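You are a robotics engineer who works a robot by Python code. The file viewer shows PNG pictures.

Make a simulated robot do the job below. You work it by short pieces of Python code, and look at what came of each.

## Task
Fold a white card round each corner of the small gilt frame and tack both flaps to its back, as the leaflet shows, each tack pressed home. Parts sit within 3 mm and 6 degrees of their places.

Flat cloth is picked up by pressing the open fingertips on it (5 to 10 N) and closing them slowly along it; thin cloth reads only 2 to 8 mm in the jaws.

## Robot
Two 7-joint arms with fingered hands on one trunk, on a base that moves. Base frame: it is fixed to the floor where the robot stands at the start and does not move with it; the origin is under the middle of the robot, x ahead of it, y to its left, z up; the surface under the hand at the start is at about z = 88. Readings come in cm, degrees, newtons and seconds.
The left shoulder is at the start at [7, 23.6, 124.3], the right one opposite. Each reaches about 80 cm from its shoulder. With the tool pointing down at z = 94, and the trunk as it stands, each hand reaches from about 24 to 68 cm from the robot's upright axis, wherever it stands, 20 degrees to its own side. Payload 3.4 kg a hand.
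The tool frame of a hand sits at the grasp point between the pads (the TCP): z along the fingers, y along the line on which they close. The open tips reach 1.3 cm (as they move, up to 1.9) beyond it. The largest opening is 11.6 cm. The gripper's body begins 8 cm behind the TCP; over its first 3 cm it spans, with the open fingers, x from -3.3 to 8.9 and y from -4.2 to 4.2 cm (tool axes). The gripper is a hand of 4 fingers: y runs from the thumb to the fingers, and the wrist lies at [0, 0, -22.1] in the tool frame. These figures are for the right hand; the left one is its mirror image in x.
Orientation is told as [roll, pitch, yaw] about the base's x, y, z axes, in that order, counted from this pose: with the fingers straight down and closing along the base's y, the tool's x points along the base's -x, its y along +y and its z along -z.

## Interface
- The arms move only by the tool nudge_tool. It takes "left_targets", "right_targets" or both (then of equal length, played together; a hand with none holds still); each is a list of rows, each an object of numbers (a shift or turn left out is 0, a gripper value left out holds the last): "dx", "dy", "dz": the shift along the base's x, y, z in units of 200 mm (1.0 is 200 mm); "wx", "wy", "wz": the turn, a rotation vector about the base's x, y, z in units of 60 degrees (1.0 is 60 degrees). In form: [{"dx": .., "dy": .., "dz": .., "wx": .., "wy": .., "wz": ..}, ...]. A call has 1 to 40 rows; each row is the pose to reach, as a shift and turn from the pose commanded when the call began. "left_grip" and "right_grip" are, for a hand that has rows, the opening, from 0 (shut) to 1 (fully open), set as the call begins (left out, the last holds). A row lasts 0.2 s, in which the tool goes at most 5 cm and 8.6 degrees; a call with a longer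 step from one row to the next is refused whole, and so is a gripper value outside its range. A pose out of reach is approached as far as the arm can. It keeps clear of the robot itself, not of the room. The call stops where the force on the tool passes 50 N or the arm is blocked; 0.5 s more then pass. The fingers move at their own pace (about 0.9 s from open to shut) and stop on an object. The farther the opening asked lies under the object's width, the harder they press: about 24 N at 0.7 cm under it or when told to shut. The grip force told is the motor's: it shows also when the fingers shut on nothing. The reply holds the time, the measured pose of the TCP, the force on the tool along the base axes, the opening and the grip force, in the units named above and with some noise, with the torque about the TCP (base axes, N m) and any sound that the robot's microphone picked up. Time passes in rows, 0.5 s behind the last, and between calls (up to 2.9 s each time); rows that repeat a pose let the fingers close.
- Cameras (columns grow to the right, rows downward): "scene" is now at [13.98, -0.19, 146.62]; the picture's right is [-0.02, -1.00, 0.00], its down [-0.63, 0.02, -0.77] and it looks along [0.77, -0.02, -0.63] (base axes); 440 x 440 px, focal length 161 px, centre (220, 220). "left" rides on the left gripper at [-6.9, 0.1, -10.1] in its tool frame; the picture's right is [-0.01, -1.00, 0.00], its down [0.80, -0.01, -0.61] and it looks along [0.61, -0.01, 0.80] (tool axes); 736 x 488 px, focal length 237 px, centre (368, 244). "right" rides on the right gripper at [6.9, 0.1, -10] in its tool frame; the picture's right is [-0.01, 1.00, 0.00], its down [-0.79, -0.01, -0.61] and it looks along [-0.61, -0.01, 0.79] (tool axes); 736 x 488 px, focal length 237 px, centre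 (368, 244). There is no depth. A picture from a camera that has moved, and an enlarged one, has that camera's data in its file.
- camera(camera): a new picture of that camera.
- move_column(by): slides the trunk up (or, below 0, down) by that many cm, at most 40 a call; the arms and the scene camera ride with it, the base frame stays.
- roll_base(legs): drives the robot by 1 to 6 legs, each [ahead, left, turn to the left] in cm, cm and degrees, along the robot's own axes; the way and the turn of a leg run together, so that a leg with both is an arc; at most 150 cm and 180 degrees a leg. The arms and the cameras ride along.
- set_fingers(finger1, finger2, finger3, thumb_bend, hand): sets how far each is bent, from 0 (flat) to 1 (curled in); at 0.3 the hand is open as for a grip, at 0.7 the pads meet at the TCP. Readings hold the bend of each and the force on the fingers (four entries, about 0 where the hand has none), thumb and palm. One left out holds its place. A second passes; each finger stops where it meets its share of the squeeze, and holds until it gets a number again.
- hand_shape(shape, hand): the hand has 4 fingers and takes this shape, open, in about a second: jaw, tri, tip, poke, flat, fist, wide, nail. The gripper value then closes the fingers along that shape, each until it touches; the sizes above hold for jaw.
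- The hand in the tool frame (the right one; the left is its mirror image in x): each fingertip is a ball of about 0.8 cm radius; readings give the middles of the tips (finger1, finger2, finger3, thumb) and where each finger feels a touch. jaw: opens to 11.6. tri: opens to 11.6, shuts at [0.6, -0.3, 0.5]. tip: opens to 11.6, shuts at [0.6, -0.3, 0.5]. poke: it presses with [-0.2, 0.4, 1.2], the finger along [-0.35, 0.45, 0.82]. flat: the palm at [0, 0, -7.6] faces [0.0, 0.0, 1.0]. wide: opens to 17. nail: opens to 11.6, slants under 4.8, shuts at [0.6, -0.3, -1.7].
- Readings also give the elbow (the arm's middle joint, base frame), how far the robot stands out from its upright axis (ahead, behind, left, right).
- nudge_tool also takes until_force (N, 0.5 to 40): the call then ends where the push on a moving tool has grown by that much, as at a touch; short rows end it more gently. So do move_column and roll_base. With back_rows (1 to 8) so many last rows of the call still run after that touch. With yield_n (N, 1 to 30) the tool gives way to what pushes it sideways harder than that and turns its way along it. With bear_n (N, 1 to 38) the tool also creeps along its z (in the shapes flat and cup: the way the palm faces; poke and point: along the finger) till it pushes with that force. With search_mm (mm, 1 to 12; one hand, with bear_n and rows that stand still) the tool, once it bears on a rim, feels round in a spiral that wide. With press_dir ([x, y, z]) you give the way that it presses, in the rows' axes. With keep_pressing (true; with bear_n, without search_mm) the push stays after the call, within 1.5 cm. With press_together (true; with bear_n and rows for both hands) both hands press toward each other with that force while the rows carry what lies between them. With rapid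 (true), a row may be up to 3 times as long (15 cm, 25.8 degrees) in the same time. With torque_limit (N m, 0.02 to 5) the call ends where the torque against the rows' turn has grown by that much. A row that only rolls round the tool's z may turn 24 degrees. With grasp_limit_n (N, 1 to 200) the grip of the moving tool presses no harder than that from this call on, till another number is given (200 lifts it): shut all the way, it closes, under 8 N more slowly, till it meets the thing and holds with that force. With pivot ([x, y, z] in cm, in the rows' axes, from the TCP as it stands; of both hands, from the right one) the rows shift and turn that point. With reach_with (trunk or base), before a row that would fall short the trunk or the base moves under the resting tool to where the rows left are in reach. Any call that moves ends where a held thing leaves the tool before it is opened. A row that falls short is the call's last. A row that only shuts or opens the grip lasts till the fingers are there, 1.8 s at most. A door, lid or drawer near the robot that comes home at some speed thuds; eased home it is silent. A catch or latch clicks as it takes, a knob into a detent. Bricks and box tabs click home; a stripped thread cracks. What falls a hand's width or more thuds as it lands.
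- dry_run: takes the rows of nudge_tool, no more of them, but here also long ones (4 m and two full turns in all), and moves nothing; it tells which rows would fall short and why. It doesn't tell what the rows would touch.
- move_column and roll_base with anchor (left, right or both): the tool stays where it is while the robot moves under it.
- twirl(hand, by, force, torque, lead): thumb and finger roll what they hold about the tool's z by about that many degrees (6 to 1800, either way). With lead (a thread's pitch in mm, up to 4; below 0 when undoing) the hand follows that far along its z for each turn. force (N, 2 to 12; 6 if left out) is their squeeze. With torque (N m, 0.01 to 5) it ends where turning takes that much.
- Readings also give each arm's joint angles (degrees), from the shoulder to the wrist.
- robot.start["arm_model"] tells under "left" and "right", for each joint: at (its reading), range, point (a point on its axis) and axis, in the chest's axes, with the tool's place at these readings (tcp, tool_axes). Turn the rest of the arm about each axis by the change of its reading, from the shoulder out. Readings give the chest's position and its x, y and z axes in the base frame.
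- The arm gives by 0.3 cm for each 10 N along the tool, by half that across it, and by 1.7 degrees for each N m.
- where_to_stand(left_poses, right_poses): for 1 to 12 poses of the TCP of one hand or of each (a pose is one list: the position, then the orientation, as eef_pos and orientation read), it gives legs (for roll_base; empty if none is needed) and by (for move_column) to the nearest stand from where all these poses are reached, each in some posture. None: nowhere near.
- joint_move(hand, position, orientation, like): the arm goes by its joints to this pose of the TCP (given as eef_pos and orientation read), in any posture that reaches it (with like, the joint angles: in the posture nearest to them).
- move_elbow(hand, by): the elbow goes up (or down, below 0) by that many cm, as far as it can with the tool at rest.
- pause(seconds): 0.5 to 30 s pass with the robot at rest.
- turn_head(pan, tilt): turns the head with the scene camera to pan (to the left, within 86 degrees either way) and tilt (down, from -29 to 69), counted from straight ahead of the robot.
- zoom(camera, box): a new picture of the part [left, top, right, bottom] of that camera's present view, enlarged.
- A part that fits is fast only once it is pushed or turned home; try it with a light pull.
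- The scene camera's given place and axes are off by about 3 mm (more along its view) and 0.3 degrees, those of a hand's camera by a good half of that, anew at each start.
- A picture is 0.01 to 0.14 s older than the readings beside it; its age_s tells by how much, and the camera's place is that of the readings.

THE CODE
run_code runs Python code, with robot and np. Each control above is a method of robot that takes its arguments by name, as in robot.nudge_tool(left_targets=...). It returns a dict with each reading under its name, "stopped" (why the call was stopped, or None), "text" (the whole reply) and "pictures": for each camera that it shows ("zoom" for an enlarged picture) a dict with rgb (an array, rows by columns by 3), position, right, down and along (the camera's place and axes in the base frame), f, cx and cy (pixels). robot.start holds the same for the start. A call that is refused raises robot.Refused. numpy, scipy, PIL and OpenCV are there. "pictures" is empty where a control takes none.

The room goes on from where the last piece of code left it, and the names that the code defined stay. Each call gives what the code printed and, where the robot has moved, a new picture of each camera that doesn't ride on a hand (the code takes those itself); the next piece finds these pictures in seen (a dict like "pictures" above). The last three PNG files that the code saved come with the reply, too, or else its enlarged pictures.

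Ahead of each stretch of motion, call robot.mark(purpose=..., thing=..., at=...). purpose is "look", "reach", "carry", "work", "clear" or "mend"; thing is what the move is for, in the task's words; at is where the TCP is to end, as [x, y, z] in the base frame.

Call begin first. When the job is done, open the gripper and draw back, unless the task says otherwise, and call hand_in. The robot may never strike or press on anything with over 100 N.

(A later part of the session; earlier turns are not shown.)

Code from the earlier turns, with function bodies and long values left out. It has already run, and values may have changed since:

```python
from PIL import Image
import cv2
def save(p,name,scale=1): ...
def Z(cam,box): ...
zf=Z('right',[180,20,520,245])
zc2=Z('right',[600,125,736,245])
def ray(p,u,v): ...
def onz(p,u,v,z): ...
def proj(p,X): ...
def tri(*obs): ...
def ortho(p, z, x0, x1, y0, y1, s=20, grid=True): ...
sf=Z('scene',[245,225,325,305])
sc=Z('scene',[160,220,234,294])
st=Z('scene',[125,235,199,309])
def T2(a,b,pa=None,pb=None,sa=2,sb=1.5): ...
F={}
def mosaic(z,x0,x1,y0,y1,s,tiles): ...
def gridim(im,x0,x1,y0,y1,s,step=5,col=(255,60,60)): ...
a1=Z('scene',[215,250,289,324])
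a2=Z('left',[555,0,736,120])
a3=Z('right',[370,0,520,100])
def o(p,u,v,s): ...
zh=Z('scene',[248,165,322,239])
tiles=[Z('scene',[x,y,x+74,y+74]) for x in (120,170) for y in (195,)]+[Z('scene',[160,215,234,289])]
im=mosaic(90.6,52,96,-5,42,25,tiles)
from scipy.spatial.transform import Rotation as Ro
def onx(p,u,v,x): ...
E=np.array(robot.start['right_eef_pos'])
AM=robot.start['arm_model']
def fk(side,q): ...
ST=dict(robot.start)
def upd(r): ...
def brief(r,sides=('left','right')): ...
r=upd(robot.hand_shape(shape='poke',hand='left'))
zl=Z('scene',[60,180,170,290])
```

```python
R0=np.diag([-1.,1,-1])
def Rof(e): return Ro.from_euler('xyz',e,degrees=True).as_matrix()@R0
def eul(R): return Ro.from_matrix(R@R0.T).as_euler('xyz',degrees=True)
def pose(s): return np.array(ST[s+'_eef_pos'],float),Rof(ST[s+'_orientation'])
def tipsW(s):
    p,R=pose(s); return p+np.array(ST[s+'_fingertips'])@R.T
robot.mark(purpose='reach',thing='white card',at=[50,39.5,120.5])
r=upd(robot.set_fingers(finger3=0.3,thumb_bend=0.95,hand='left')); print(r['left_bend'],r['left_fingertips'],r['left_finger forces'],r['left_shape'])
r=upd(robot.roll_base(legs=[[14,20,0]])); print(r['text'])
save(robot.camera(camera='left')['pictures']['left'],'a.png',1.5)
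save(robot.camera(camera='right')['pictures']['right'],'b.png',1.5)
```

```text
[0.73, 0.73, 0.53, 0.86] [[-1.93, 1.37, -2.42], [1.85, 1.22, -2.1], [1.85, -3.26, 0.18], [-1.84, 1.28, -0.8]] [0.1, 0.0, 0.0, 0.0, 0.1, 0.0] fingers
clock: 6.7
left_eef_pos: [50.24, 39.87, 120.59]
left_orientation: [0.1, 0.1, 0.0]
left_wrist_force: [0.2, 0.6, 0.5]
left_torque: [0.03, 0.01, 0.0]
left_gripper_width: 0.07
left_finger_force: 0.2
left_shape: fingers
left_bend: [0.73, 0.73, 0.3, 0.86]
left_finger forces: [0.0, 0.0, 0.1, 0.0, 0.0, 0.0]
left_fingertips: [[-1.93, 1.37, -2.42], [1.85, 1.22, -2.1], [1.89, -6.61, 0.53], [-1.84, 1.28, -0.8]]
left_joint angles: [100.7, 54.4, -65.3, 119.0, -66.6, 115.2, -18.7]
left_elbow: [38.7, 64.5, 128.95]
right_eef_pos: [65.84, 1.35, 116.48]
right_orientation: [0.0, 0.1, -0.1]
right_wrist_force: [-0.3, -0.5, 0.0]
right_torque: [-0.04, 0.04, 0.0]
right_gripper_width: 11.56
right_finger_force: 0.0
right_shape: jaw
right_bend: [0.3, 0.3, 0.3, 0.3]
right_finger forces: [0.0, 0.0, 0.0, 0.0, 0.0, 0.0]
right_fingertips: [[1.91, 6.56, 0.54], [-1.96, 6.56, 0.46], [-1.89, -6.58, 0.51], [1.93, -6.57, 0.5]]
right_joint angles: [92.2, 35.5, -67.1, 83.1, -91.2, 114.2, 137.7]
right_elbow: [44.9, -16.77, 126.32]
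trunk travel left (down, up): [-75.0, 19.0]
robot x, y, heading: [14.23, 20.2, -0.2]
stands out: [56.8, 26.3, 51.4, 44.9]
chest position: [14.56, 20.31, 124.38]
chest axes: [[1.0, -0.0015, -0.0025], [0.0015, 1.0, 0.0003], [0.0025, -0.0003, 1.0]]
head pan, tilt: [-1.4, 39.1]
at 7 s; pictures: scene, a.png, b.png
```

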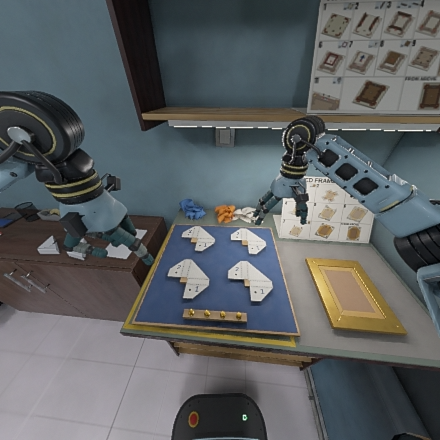

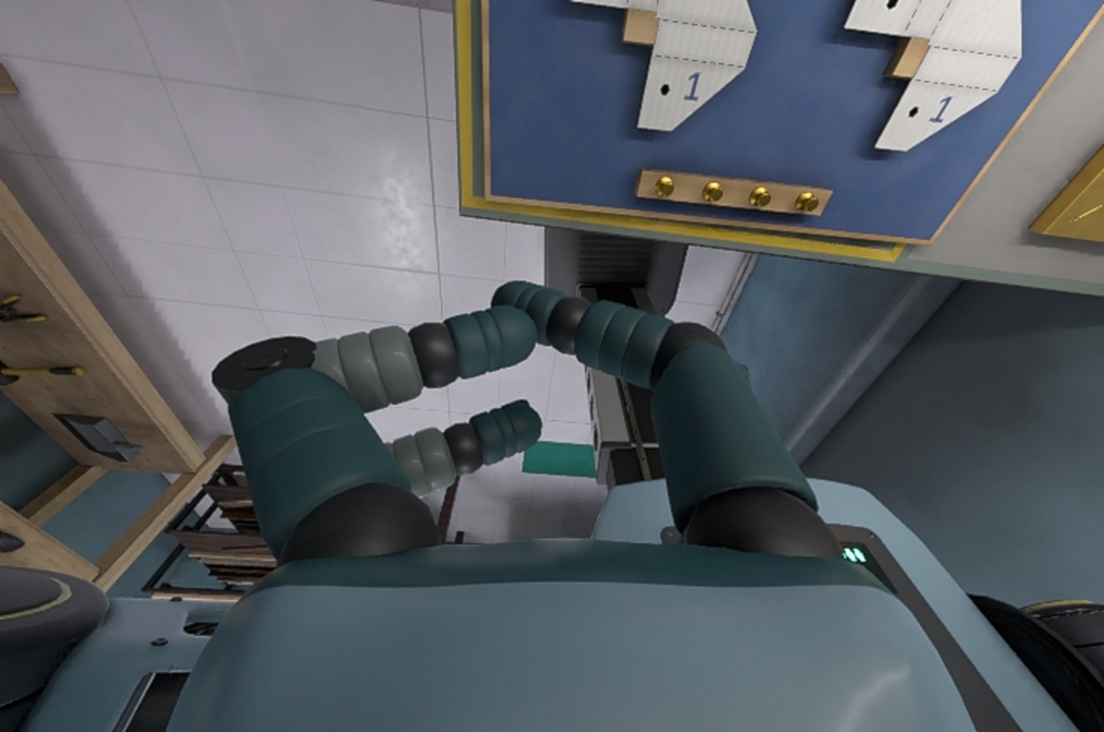

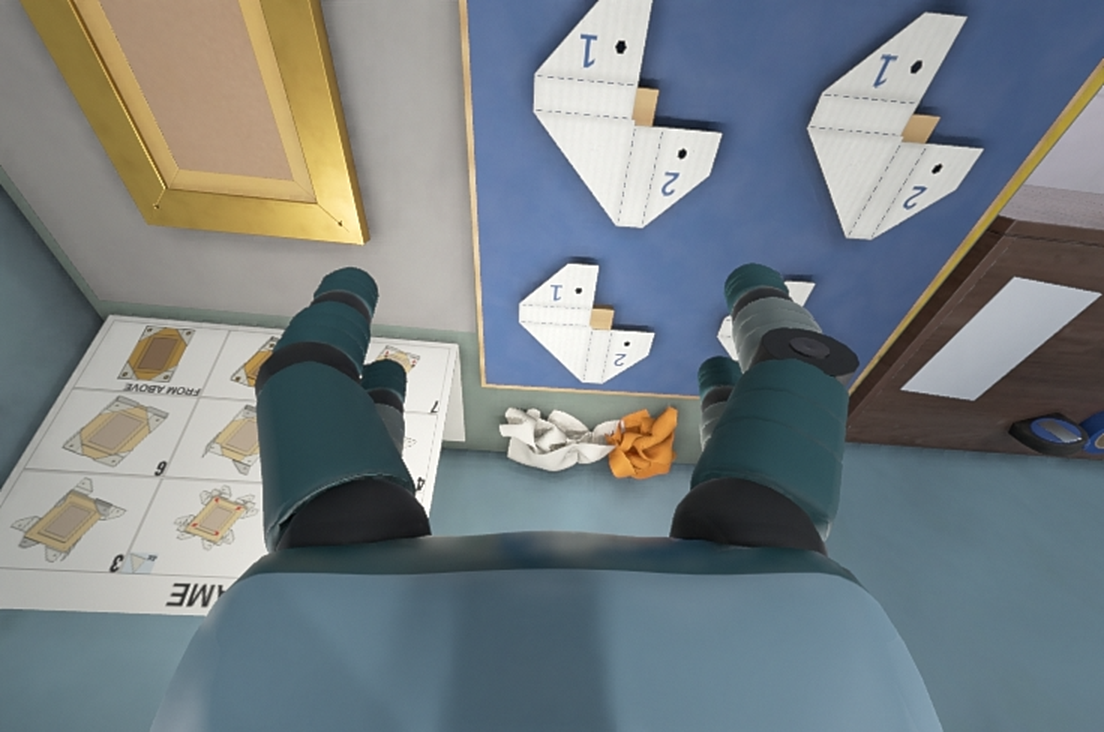

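```python
def rot180(p,name,s=1.5):
    im=Image.fromarray(p['rgb']).rotate(180); im.resize((int(im.width*s),int(im.height*s)),Image.LANCZOS).save(name)
rot180(Z('right',[60,305,190,391]),'a.png',1.8)
rot180(Z('right',[0,205,200,390]),'b.png',1.8)
save(Z('scene',[295,175,375,255]),'c.png',2.4)
```

```text
at 7 s; pictures: a.png, b.png, c.png
```

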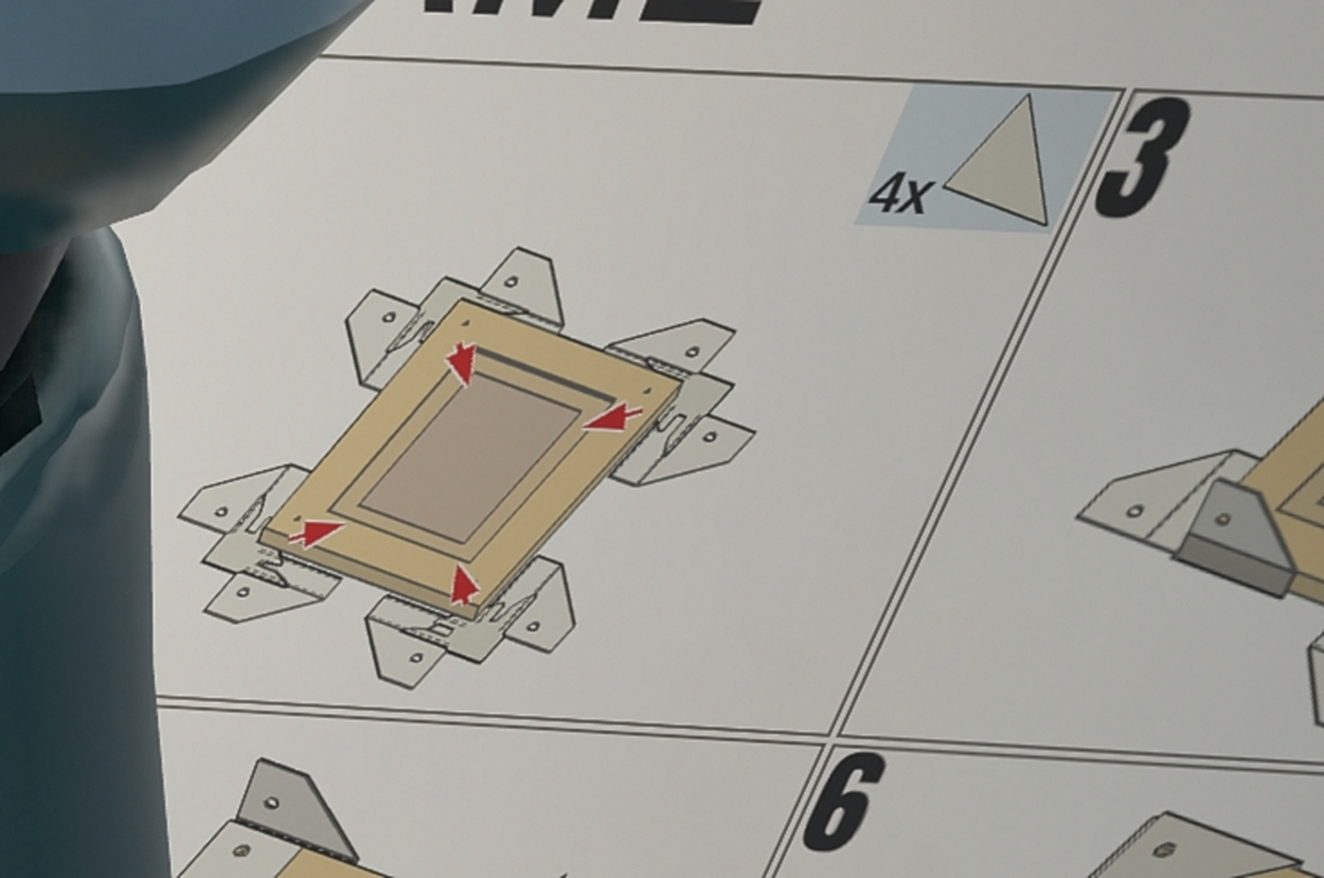

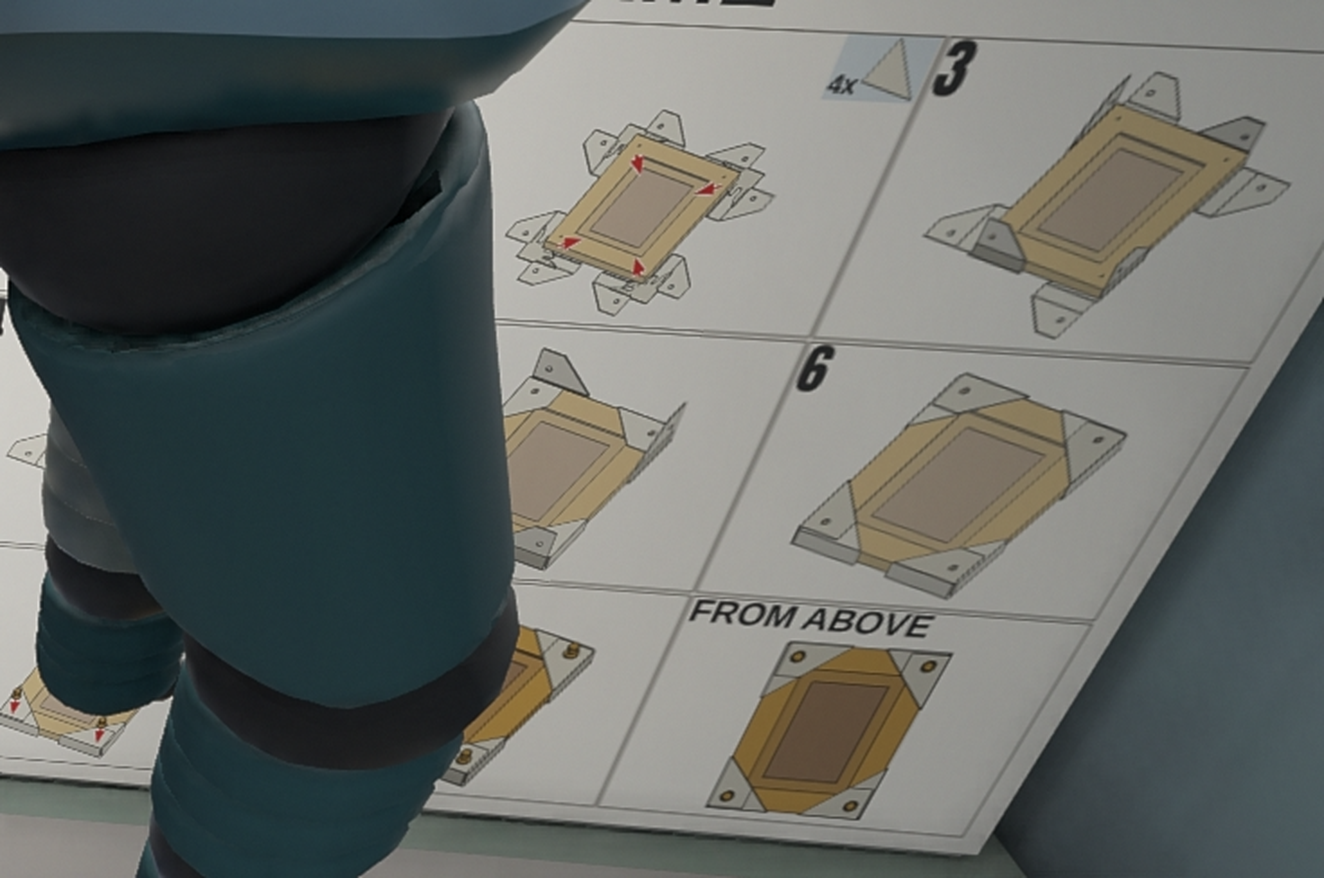

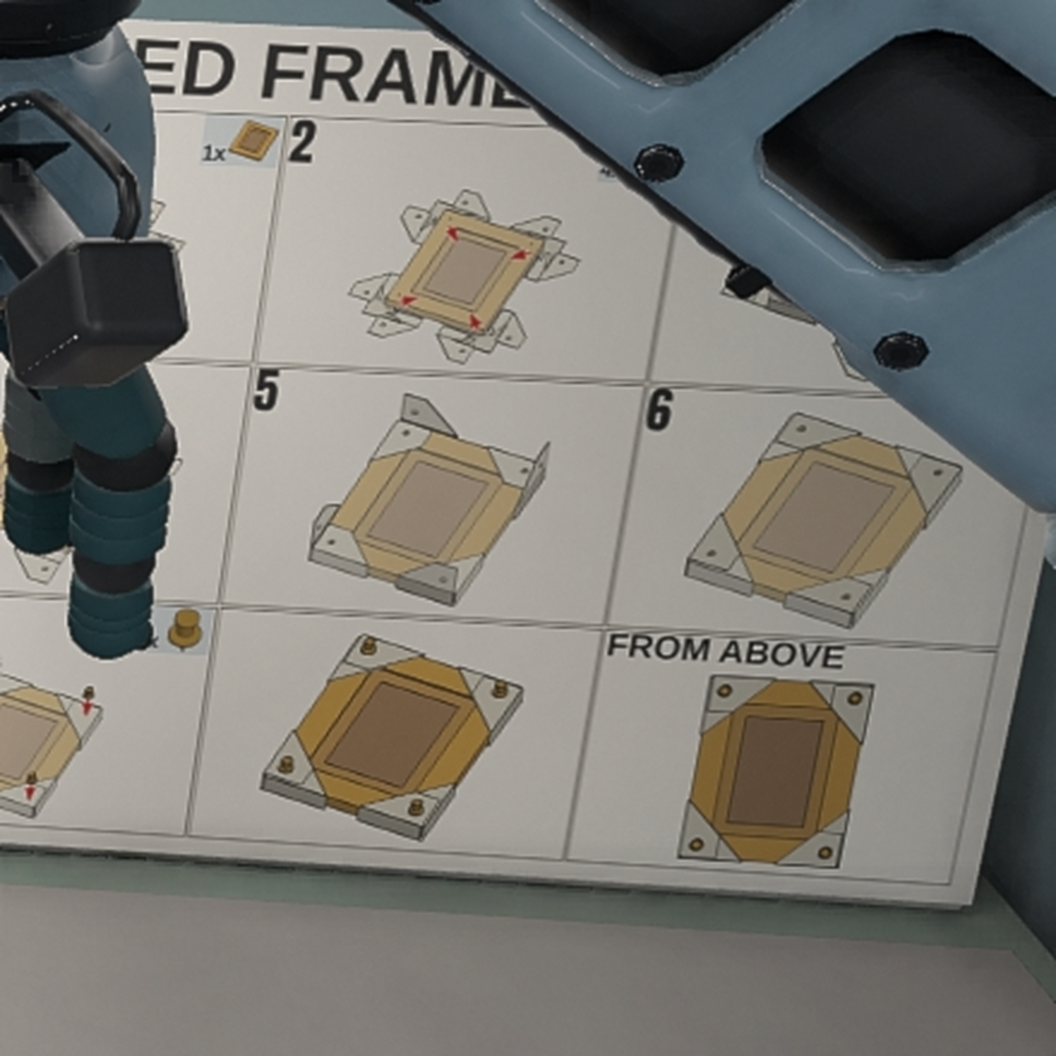

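```python
def ZZ(cam,box):
    p=dict(Z(cam,[float(b) for b in box])); p['cam']=cam; return p
def zoom_on(cam,pts,margin=0.15,base=None):
    b=base or robot.camera(camera=cam)['pictures'][cam]
    h,w=b['rgb'].shape[:2]; uv=proj(b,np.array(pts,float))
    c=(uv.min(0)+uv.max(0))/2; half=(uv.max(0)-uv.min(0))/2*(1+margin)
    s=max(half[0]/w,half[1]/h,1/12.); s=min(s,0.5); half=np.array([w,h])*s
    c=np.clip(c,half,np.array([w,h])-half)
    return ZZ(cam,[max(0,c[0]-half[0]),max(0,c[1]-half[1]),min(w,c[0]+half[0]),min(h,c[1]+half[1])])
def cardW(c,uv,z):
    # c=(x,y,yaw): corner place; at yaw 0, v is +x and u is -y
    a=np.radians(c[2]); ev=np.array([np.cos(a),np.sin(a)]); eu=np.array([np.sin(a),-np.cos(a)])
    uv=np.array(uv,float); xy=np.array(c[:2])+uv[...,:1]*eu+uv[...,1:2]*ev
    return np.concatenate([xy,np.broadcast_to(z,xy.shape[:-1])[...,None]],-1)
box=[[-7.5,-7.5],[8.5,-7.5],[8.5,8.5],[-7.5,8.5]]
C0={'NR':[60.6,8.5,-5],'NL':[62.2,32,-5],'FR':[81.1,6,-5],'FL':[83.4,30,-5]}
P1={}
for k in C0:
    for cam in ('scene','right','left'):
        if cam=='left' and k[0]=='F': continue
        if cam=='right' and k=='FL': continue
        P1[k,cam]=zoom_on(cam,cardW(C0[k],box,90.4))
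fpts=[F['NL'],F['NR'],F['FL'],F['FR']]
P1['frame','scene']=zoom_on('scene',fpts); P1['frame','right']=zoom_on('right',fpts); P1['frame','left']=ZZ('left',[600,60,736,200])
P1['tacks','scene']=zoom_on('scene',[[47,10,90],[52,34,93]]); P1['tacks','left']=zoom_on('left',[[47,10,90],[52,34,93]])
im=mosaic(90.4,52,71,-2,18,55,[P1['NR','right']]); Image.fromarray(gridim(im,52,71,-2,18,55,1)).save('a.png')
save(P1['tacks','left'],'b.png',1.8)
```

```text
at 7 s; pictures: a.png, b.png
```

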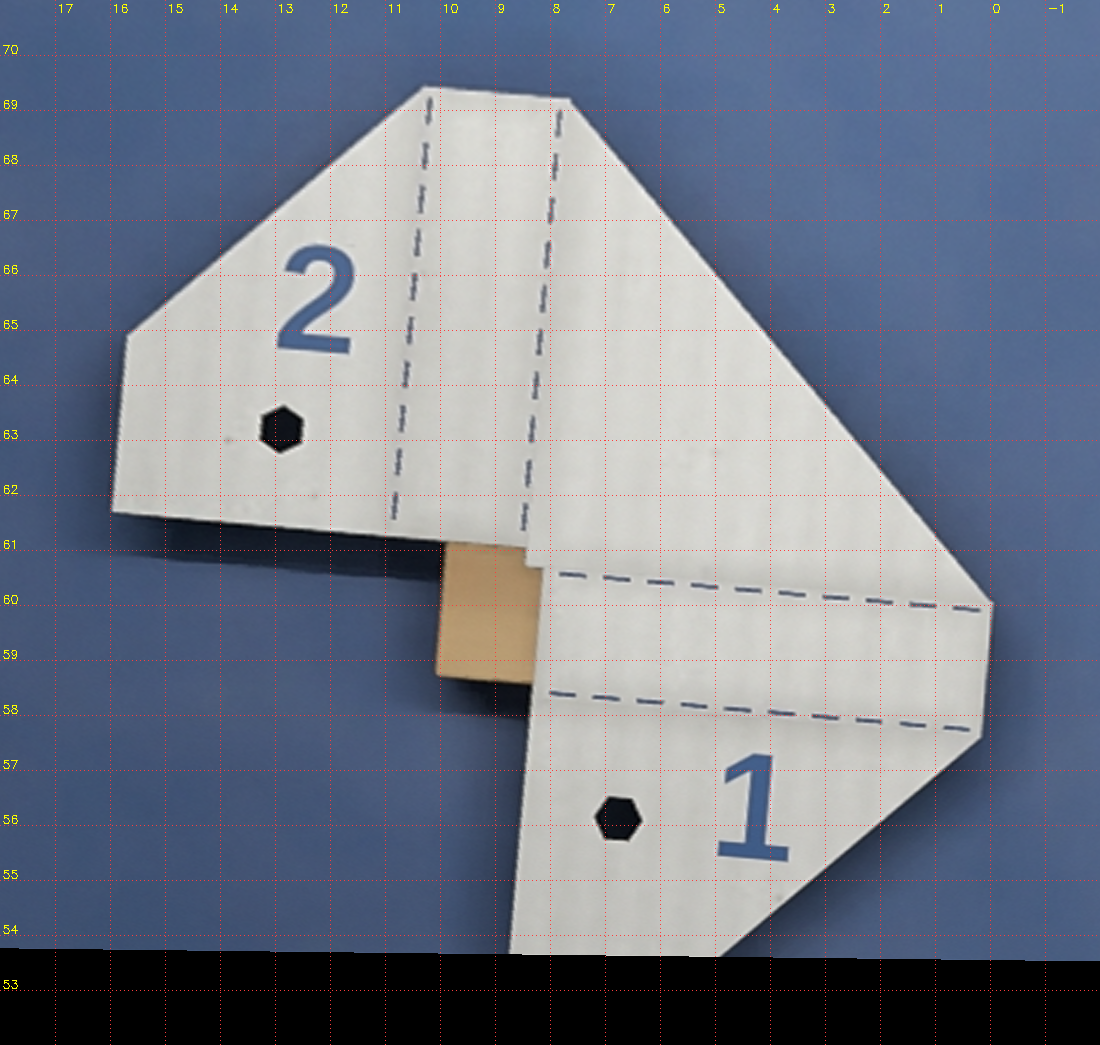

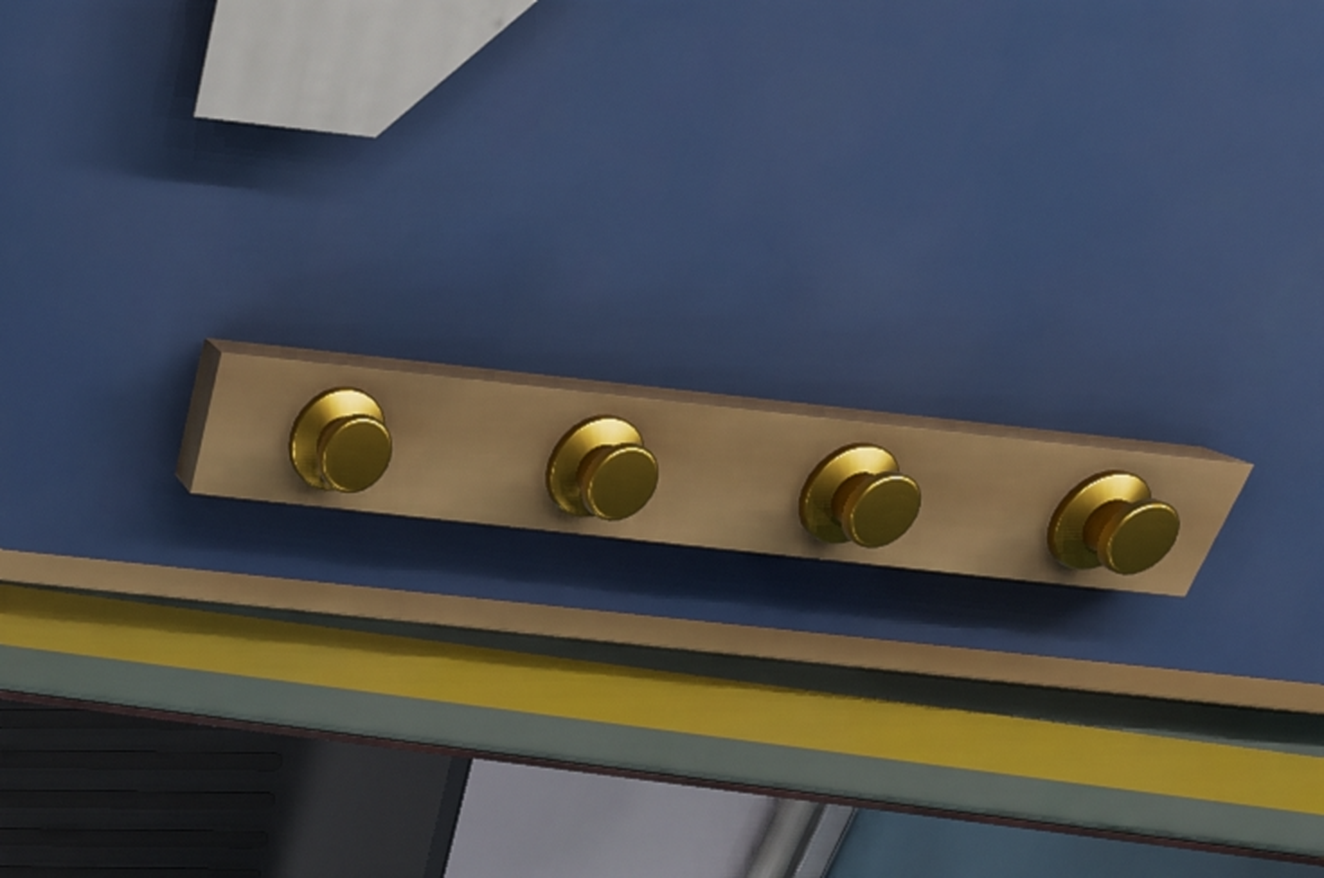

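```python
from scipy.optimize import least_squares
from scipy.ndimage import map_coordinates, gaussian_filter
CAL={c:np.zeros(6) for c in ('scene','left','right')}   # rotvec (deg) and shift (cm), in the camera's own axes
def cor(p,e=None):
    e=CAL[p['cam']] if e is None else e
    B=np.array([p['right'],p['down'],p['along']],float).T
    U,_,Vt=np.linalg.svd(B); B=U@Vt
    Bn=B@Ro.from_rotvec(np.radians(e[:3])).as_matrix()
    q=dict(p); q['right'],q['down'],q['along']=Bn.T; q['position']=np.array(p['position'])+B@e[3:]
    return q
def edge_pts(p,A,B,rng=0.7,n=12,t0=0.15,t1=0.85,sign=0,chan=None,inside=None):
    q=cor(p); img=p['rgb'].astype(float)
    g=gaussian_filter(img@(np.array(chan) if chan is not None else np.array([.5,.4,.1])),0.8)
    h,w=g.shape; out=[]
    a,b=proj(q,A),proj(q,B); d=(b-a)/np.linalg.norm(b-a); nrm=np.array([-d[1],d[0]])
    if inside is not None and (proj(q,inside)-a)@nrm>0: nrm=-nrm
    for t in np.linspace(t0,t1,n):
        P=A+(B-A)*t; m=proj(q,P); R=max(3,rng*q['f']/((P-q['position'])@q['along']))
        s=np.arange(-R,R,0.25); xy=m+s[:,None]*nrm
        if xy.min()<2 or xy[:,0].max()>w-2 or xy[:,1].max()>h-2: continue
        v=map_coordinates(g,[xy[:,1]-0.5,xy[:,0]-0.5],order=1); dv=np.gradient(v)*4
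        sc_=np.abs(dv) if sign==0 else sign*dv
        i=int(np.argmax(sc_))
        if sc_[i]<5 or i<3 or i>len(s)-4: continue
        ww=np.clip(sc_[i-3:i+4]-0.7*sc_[i],0,None); out.append((ww@xy[i-3:i+4])/ww.sum())
    return np.array(out).reshape(-1,2)
def linedist(q,A,B,pts):
    a,b=proj(q,A),proj(q,B); d=(b-a)/np.linalg.norm(b-a)
    depth=(((A+B)/2-q['position'])@q['along'])
    return ((pts-a)@np.array([-d[1],d[0]]))*depth/q['f']
SH=np.array([8.5,0.32,2.48,2.63,7.43,7.58,3.55])
def cardpoly(s):
    L,g,w1,w2,t1,t2,tw=s
    return np.array([[g,0],[g,-t1],[tw,-t1],[L,-w1],[L,0],[0,L],[-w2,L],[-t2,tw],[-t2,g],[0,g]])
CE=[(0,1),(1,2),(2,3),(3,4),(4,5),(5,6),(6,7),(7,8),(8,9)]
def framepoly(f):
    x,y,a,z,W,H=f
    return cardW([x,y,a],[[0,0],[W,0],[W,H],[0,H]],z)
sc['cam']='scene'; sf['cam']='scene'; a1['cam']='scene'; st['cam']='scene'; zf['cam']='right'; zc2['cam']='right'; a3['cam']='right'; a2['cam']='left'
cards={k:np.array(v,float) for k,v in C0.items()}; ZC=90.4; FRM=np.array([45.0,-15.35,-6.0,89.95,21.3,26.0])
cpics=[(k,p) for (k,cam),p in P1.items() if k in cards]+[('NR',sc),('NL',zc2)]
fpics=[P1['frame','scene'],P1['frame','right'],sf,zf,a2,P1['frame','left']]
def collect(rng):
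    ob=[]
    for k,p in cpics:
        V=cardW(cards[k],cardpoly(SH),ZC); ins=None
        for j,(a,b) in enumerate(CE):
            d=V[b]-V[a]; inn=(V[a]+V[b])/2+np.array([-d[1],d[0],0])/np.linalg.norm(d)
            t0,t1=(0.45,0.92) if j==0 else (0.08,0.55) if j==8 else (0.2,0.8)
            pts=edge_pts(p,V[a],V[b],rng,8,t0,t1,-1,inside=inn)
            if len(pts)>3: ob.append((k,p,(a,b),pts))
    V=framepoly(FRM)
    for p in fpics:
        for a in range(4):
            b=(a+1)%4; d=V[b]-V[a]; nin=np.array([-d[1],d[0],0])/np.linalg.norm(d)
            if (cor(p)['position']-V[a])@nin<0.5: continue   # only silhouette edges
            pts=edge_pts(p,V[a],V[b],rng,16,0.04,0.96,-1,chan=[1,.3,-1.3],inside=(V[a]+V[b])/2+nin)
            if len(pts)>3: ob.append(('frame',p,(a,b),pts))
    return ob
def pack(): return np.concatenate([CAL['scene'],CAL['left'],CAL['right'],SH,[ZC],FRM]+[cards[k] for k in cards])
def unpack(x): return dict(scene=x[:6],left=x[6:12],right=x[12:18]),x[18:25],x[25],x[26:32],{k:x[32+3*i:35+3*i] for i,k in enumerate(cards)}
def res(x,ob):
    cal,sh,zc_,fr_,cs=unpack(x); r=[]
    for k,p,(a,b),pts in ob:
        V=framepoly(fr_) if k=='frame' else cardW(cs[k],cardpoly(sh),zc_)
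        r.append(linedist(cor(p,cal[p['cam']]),V[a],V[b],pts)/0.06)
    r+= [cal['scene']/np.array([.25,.25,.25,.25,.25,.5]),cal['left']/0.15,cal['right']/0.15]
    return np.concatenate(r)
for rng in (0.9,0.5,0.25):
    ob=collect(rng); s=least_squares(res,pack(),args=(ob,),loss='soft_l1')
    CAL,SH,ZC,FRM,cards=unpack(s.x); print(len(ob),np.median(np.abs(s.fun))*0.06,np.percentile(np.abs(s.fun),95)*0.06)
print(CAL,SH,ZC,FRM,cards,sep='\n'); print(framepoly(FRM))
```

```text
99 0.012576351813765223 0.04710215648738433
99 0.012280695600478463 0.04773568134241871
99 0.012243763863157515 0.047595163019560086
{'scene': array([-0.27, -0.13, -0.24,  0.01,  0.04,  0.85]), 'left': array([-0.01,  0.04, -0.03,  0.07, -0.03,  0.04]), 'right': array([ 0.24,  0.15, -0.15,  0.09,  0.03, -0.15])}
[8.46 0.26 2.44 2.66 7.43 7.64 3.48]
90.54596902459446
[ 44.94 -15.16  -5.87  89.92  21.06  26.06]
{'NR': array([60.51,  8.5 , -4.9 ]), 'NL': array([61.89, 31.64, -4.89]), 'FR': array([80.46,  6.04, -4.79]), 'FL': array([82.64, 29.65, -4.86])}
[[ 44.94 -15.16  89.92]
 [ 42.78 -36.12  89.92]
 [ 68.7  -38.78  89.92]
 [ 70.86 -17.83  89.92]]
at 7 s; pictures: none, as the robot has not moved
```

```python
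from scipy.spatial.transform import Slerp
def Rax(ax,deg): ax=np.array(ax,float); return Ro.from_rotvec(ax/np.linalg.norm(ax)*np.radians(deg)).as_matrix()
def ang(Ra,Rb): return np.degrees(Ro.from_matrix(Rb@Ra.T).magnitude())
def dense(wps,rnd=0.0,vmax=4.0,wmax=7.5):
    # wps: list of (p,R); corners are rounded over rnd rows; returns arc parameter (in rows), positions, quaternions
    S=[0];
    for (p,R),(p2,R2) in zip(wps,wps[1:]): S.append(S[-1]+max(np.linalg.norm(p2-p)/vmax,ang(R,R2)/wmax,1e-3))
    S=np.array(S); s=np.linspace(0,S[-1],600)
    P=np.stack([np.interp(s,S,[w[0][i] for w in wps]) for i in range(3)],1)
    Q=Slerp(S,Ro.from_matrix([w[1] for w in wps]))(s).as_quat()
    for i in range(1,len(Q)):
        if Q[i]@Q[i-1]<0: Q[i]=-Q[i]
    if rnd>0 and len(wps)>2:
        k=int(min(250,rnd/S[-1]*600))
        if k>1:
            def sm(A):
                Ap=np.concatenate([2*A[0]-A[k:0:-1],A,2*A[-1]-A[-2:-k-2:-1]]); w=np.hanning(2*k+1); w/=w.sum()
                return np.stack([np.convolve(Ap[:,i],w,'valid') for i in range(A.shape[1])],1)
            P=sm(P); Q=sm(Q); Q/=np.linalg.norm(Q,axis=1)[:,None]
    return s,P,Q
def ease(n,r=2.0):
    t=np.arange(n)+0.5; v=np.minimum(1,np.minimum(t,n-t)/r+0.1); c=np.cumsum(v); return c/c[-1]
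def poses_along(D,n,r=2.0):
    s,P,Q=D; u=ease(n,r)*s[-1]
    p=np.stack([np.interp(u,s,P[:,i]) for i in range(3)],1); q=np.stack([np.interp(u,s,Q[:,i]) for i in range(4)],1)
    return [(p[i],Ro.from_quat(q[i]).as_matrix()) for i in range(n)]
def rows_of(start,ps):
    out=[]
    for p,R in ps:
        d=(p-start[0])/20; w=np.degrees(Ro.from_matrix(R@start[1].T).as_rotvec())/60
        out.append(dict(zip(('dx','dy','dz','wx','wy','wz'),map(float,np.round(np.concatenate([d,w]),5)))))
    return out
CMD={}
def cmd(s):
    p,R=pose(s)
    if s in CMD and np.linalg.norm(CMD[s][0]-p)<0.6 and ang(CMD[s][1],R)<2.5: return CMD[s]
    return p,R
def plan(left=None,right=None,rnd=1.0,vmax=4.0,wmax=7.5,nmin=1,r=2.0):
    D={s:dense([cmd(s)]+w,rnd,vmax,wmax) for s,w in (('left',left),('right',right)) if w}
    n=max(nmin,int(np.ceil(max(d[0][-1] for d in D.values())+r*0.85)))
    PS={s:poses_along(d,n,r) for s,d in D.items()}
    return {s+'_targets':rows_of(cmd(s),ps) for s,ps in PS.items()},PS
def go(left=None,right=None,rnd=1.0,vmax=4.0,wmax=7.5,nmin=1,r=2.0,hold=0,quiet=False,**kw):
    a,PS=plan(left,right,rnd,vmax,wmax,nmin,r)
    for k in a: a[k]=a[k]+[a[k][-1]]*hold
    res_=upd(robot.nudge_tool(**a,**kw))
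    for s,ps in PS.items():
        if res_['stopped'] or 'bear_n' in kw or 'yield_n' in kw: CMD.pop(s,None)
        else: CMD[s]=ps[-1]
    if not quiet:
        brief(res_,list(PS))
        for s,ps in PS.items(): print('   miss',s,pose(s)[0]-ps[-1][0],round(ang(pose(s)[1],ps[-1][1]),2))
        extra=[l for l in res_['text'].split('\n') if not any(l.startswith(k) for k in ('clock','left_','right_','trunk','robot x','stands','chest','head'))]
        if extra: print('   ',extra)
    return res_
def dry(left=None,right=None,**kw):
    a,PS=plan(left,right,**kw); r=robot.dry_run(**a); print(len(list(a.values())[0]),'rows:',r['text']); return r
def axes(c):
    a=np.radians(c[2]); return np.array([np.sin(a),-np.cos(a),0]),np.array([np.cos(a),np.sin(a),0])
UP=np.array([0,0,1.])
def cW(c,u,v,z): return cardW(c,[u,v],z)
def at_tip(P,R,t): return (np.array(P,float)-R@np.array(t,float),R)
TA=np.array([0,-6.58,0.5]); TL=np.array([1.89,-6.61,0.53])
def holdpose(c,z,tilt=10,u=3.1,v=1.4):
    eu,ev=axes(c); R=Rax(eu,-tilt)@Rof([0,0,c[2]+90])
    return at_tip(cW(c,u,v,z),R,TA)
def Rlift(c,pitch=20,roll=6):
    eu,ev=axes(c); return Rax(eu,pitch)@Rax(ev,-roll)@Rof([0,0,c[2]])
c=cards['NR']; eu,ev=axes(c)
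hp=holdpose(c,ZC+0.8+1.2); print(hp[0],-hp[1][:,2])
RL=Rlift(c); lp=at_tip(cW(c,-2.0,-4.5,ZC+1.2),RL,TL); print(lp[0],-RL[:,2])
Lw=[(lp[0]+[-1,4,6],RL),lp]; Rw=[(hp[0]+[0,0,5],hp[1]),hp]
dry(Lw,Rw)
```

```text
[55.27  5.84 94.18] [ 0.17 -0.01  0.98]
[58.59 17.33 92.24] [-0.33  0.13  0.93]
15 rows: every row is in reach
left fingertips at the last pose, as now bent (base frame): [[59.7, 18.8, 95.0], [56.2, 19.0, 93.4], [56.1, 10.9, 91.8], [60.2, 18.5, 93.5]]
right fingertips at the last pose, as now bent (base frame): [[48.5, 4.6, 94.9], [48.9, 8.4, 94.9], [61.8, 7.3, 92.6], [61.5, 3.5, 92.6]]
at 7 s; pictures: scene
```

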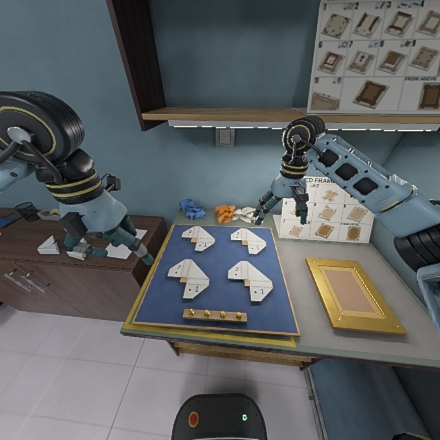

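```python
robot.mark(purpose='reach',thing='white card',at=list(map(float,hp[0])))
r=go(Lw,Rw)
print(ST['chest position'],ST['stands out'])
pr=robot.camera(camera='right')['pictures']['right']; pl=robot.camera(camera='left')['pictures']['left']
save(pr,'a.png',1.5); save(pl,'b.png',1.5); save(Z('scene',[170,190,320,340]),'c.png',2)
```

```text
t 11.0 stopped None
  left [58.67, 17.34, 92.32] [-6.1, -20.1, -5.1] F [-0.4, 0.4, -0.9] w 0.07 gf 0.0 ff [0.0, 0.0, 0.0, 0.0, 0.1, 0.0] elbow [47.52, 49.89, 118.46] q [77.9, 19.1, -98.5, 105.4, -124.5, 73.4, -3.5]
  right [55.23, 6.03, 94.25] [10.1, 0.1, 85.1] F [-0.1, -0.8, 0.6] w 11.56 gf 0.0 ff [0.1, 0.0, 0.0, 0.0, 0.0, 0.0] elbow [42.12, -19.85, 118.82] q [74.4, 42.8, -86.2, 105.4, -93.7, 90.3, 67.2]
   miss left [0.08 0.01 0.08] 0.27
   miss right [-0.04  0.19  0.07] 0.14
    ["left joints allow a turn about the tool's z of: [180.0, -210.0]", "right joints allow a turn about the tool's z of: [100.0, -230.0]"]
[14.44, 20.22, 124.45] [50.3, 26.3, 35.4, 46.6]
at 11 s; pictures: scene, a.png, b.png, c.png
```

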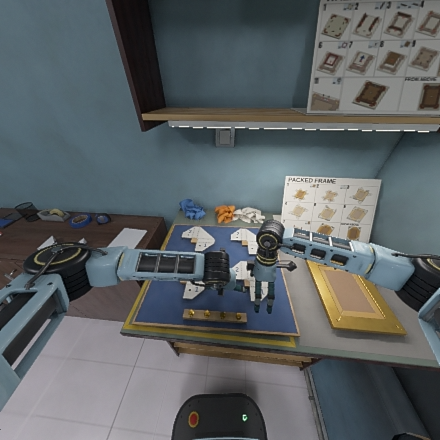

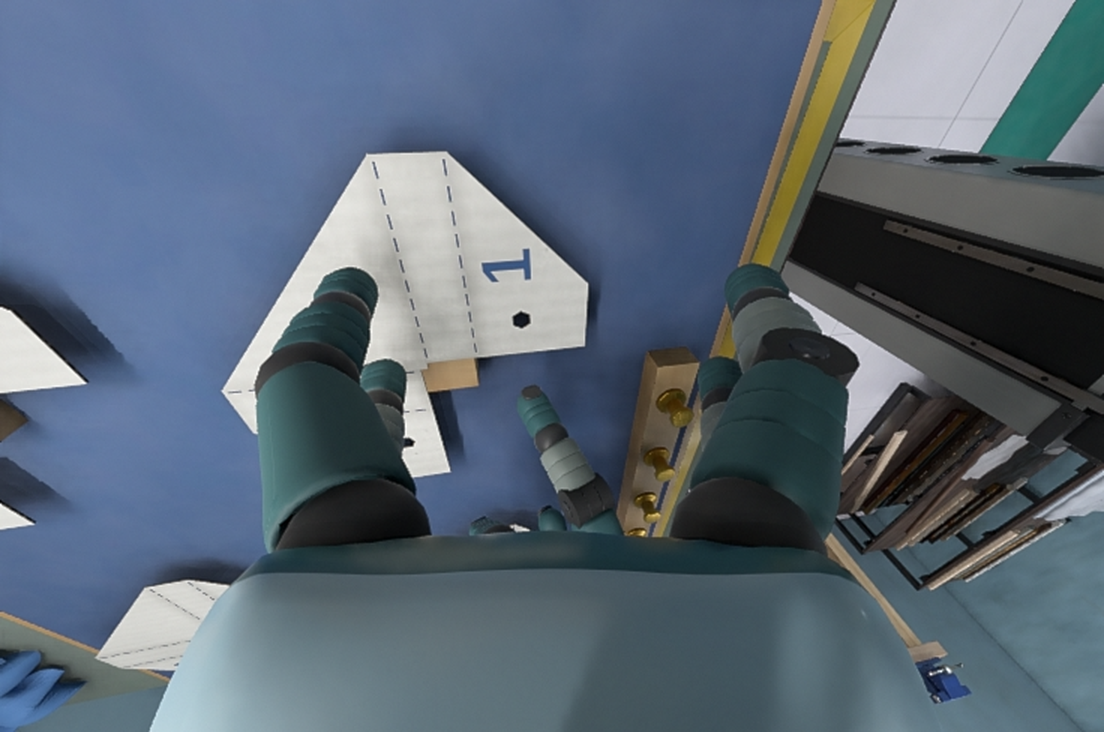

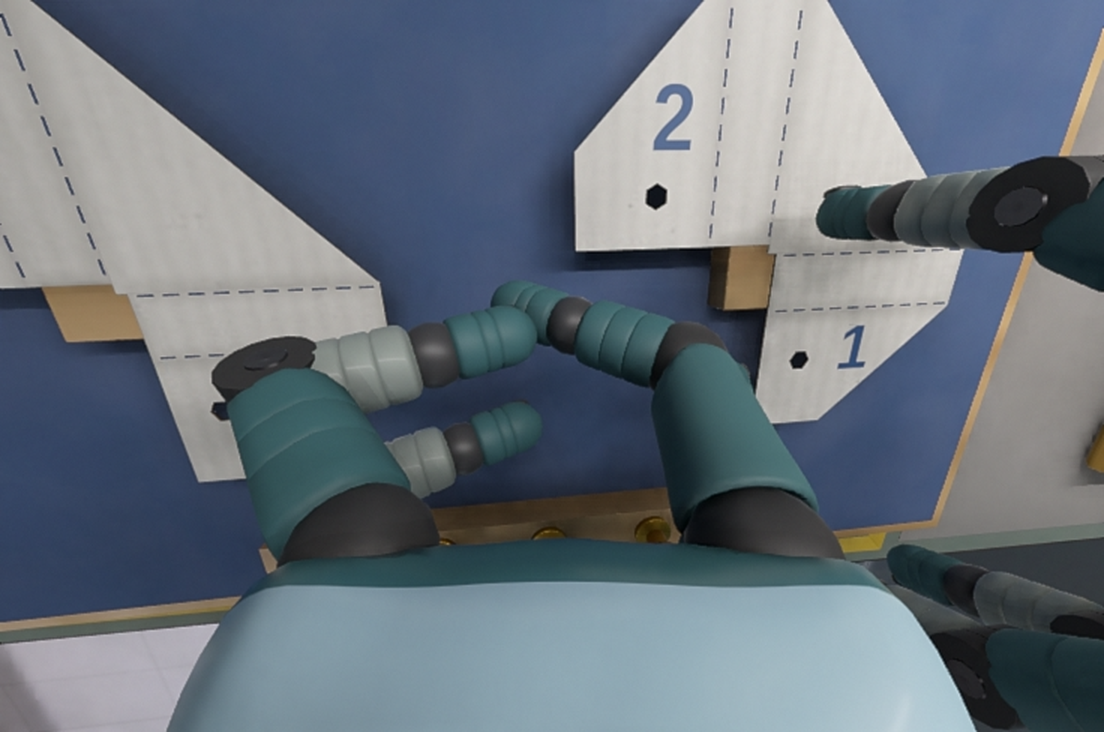

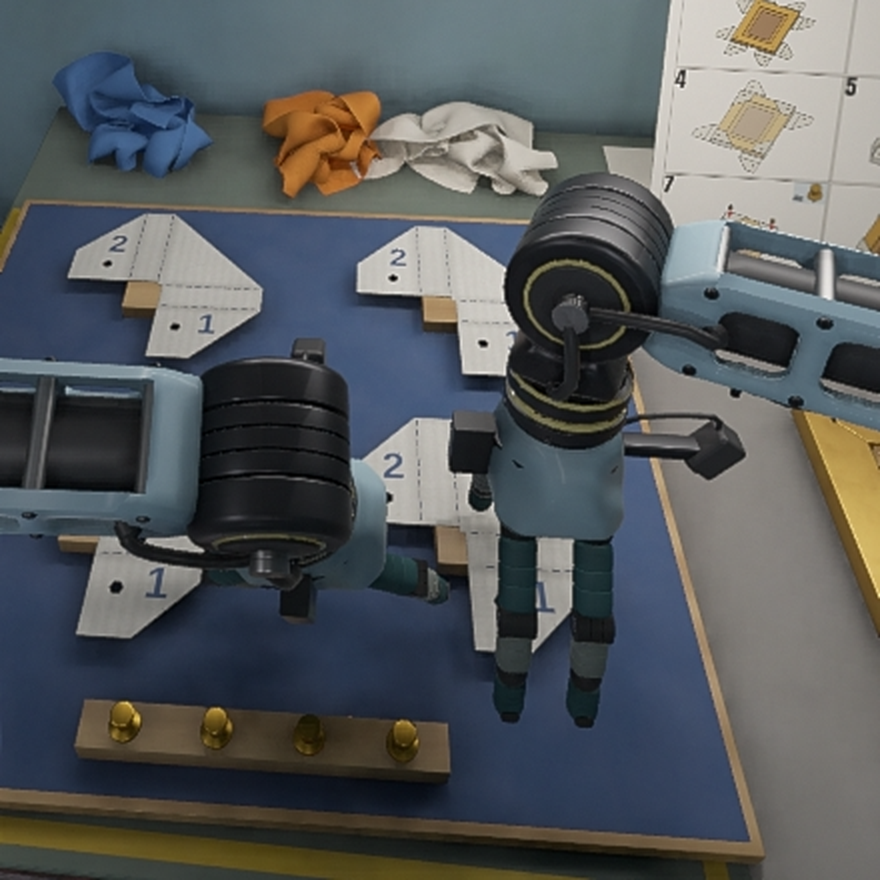

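```python
pr['cam']='right'; pl['cam']='left'
cpics+= [('NR',pr),('NR',pl),('NL',pl)]
for rng in (0.3,0.2):
    ob=collect(rng); s=least_squares(res,pack(),args=(ob,),loss='cauchy')
    CAL,SH,ZC,FRM,cards=unpack(s.x); print(len(ob),np.median(np.abs(s.fun))*0.06,np.percentile(np.abs(s.fun),95)*0.06)
print(CAL,SH,ZC,FRM,cards,sep='\n')
def overlay(p,lines=(),balls=(),s=1.5,name=None,pts=()):
    q=cor(p); im=cv2.resize(p['rgb'],None,fx=s,fy=s,interpolation=cv2.INTER_CUBIC)
    for Ln in lines:
        uv=proj(q,np.array(Ln))*s-0.5; cv2.polylines(im,[np.round(uv*16).astype(np.int32)],False,(255,0,0),1,cv2.LINE_AA,4)
    for b,rad in balls:
        uv=proj(q,b)*s-0.5; d=(np.array(b)-q['position'])@q['along']
        cv2.circle(im,tuple(np.round(uv*16).astype(int).tolist()),int(rad*q['f']/d*s*16),(0,255,0),1,cv2.LINE_AA,4)
    for b in pts:
        uv=proj(q,b)*s-0.5; cv2.drawMarker(im,tuple(np.round(uv).astype(int).tolist()),(255,0,255),cv2.MARKER_CROSS,10,1)
    if name: Image.fromarray(im).save(name)
    return im
tl=tipsW('left'); tr=tipsW('right')
overlay(zoom_on('right',[tl[2]+[2,2,2],tl[2]-[2,2,2]]),[cardW(cards['NR'],cardpoly(SH),ZC)],[(tl[2],0.8)],name='a.png')
overlay(zoom_on('left',[tr[2]+[2,2,2],tr[2]-[2,2,2]]),[cardW(cards['NR'],cardpoly(SH),ZC)],[(tr[2],0.8)],name='b.png')
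overlay(zoom_on('scene',[tl[2]+[2,2,2],tl[2]-[2,2,2]]),[cardW(cards['NR'],cardpoly(SH),ZC)],[(tl[2],0.8),(tr[0],.8),(tr[1],.8)],s=2.4,name='c.png')
```

```text
116 0.014041460476361272 0.045549086147989463
119 0.014495282995262258 0.055201573122211516
{'scene': array([-0.3 , -0.08, -0.2 , -0.11, -0.23,  0.77]), 'left': array([ 0.02,  0.22,  0.09, -0.32,  0.08, -0.23]), 'right': array([ 0.23,  0.12, -0.12,  0.17,  0.25, -0.28])}
[8.47 0.25 2.43 2.66 7.44 7.65 3.47]
90.75114937966498
[ 45.   -15.08  -5.92  90.12  21.08  26.07]
{'NR': array([60.62,  8.57, -4.96]), 'NL': array([62.02, 31.73, -4.97]), 'FR': array([80.57,  6.09, -4.85]), 'FL': array([82.77, 29.71, -4.93])}
at 11 s; pictures: a.png, b.png, c.png
```

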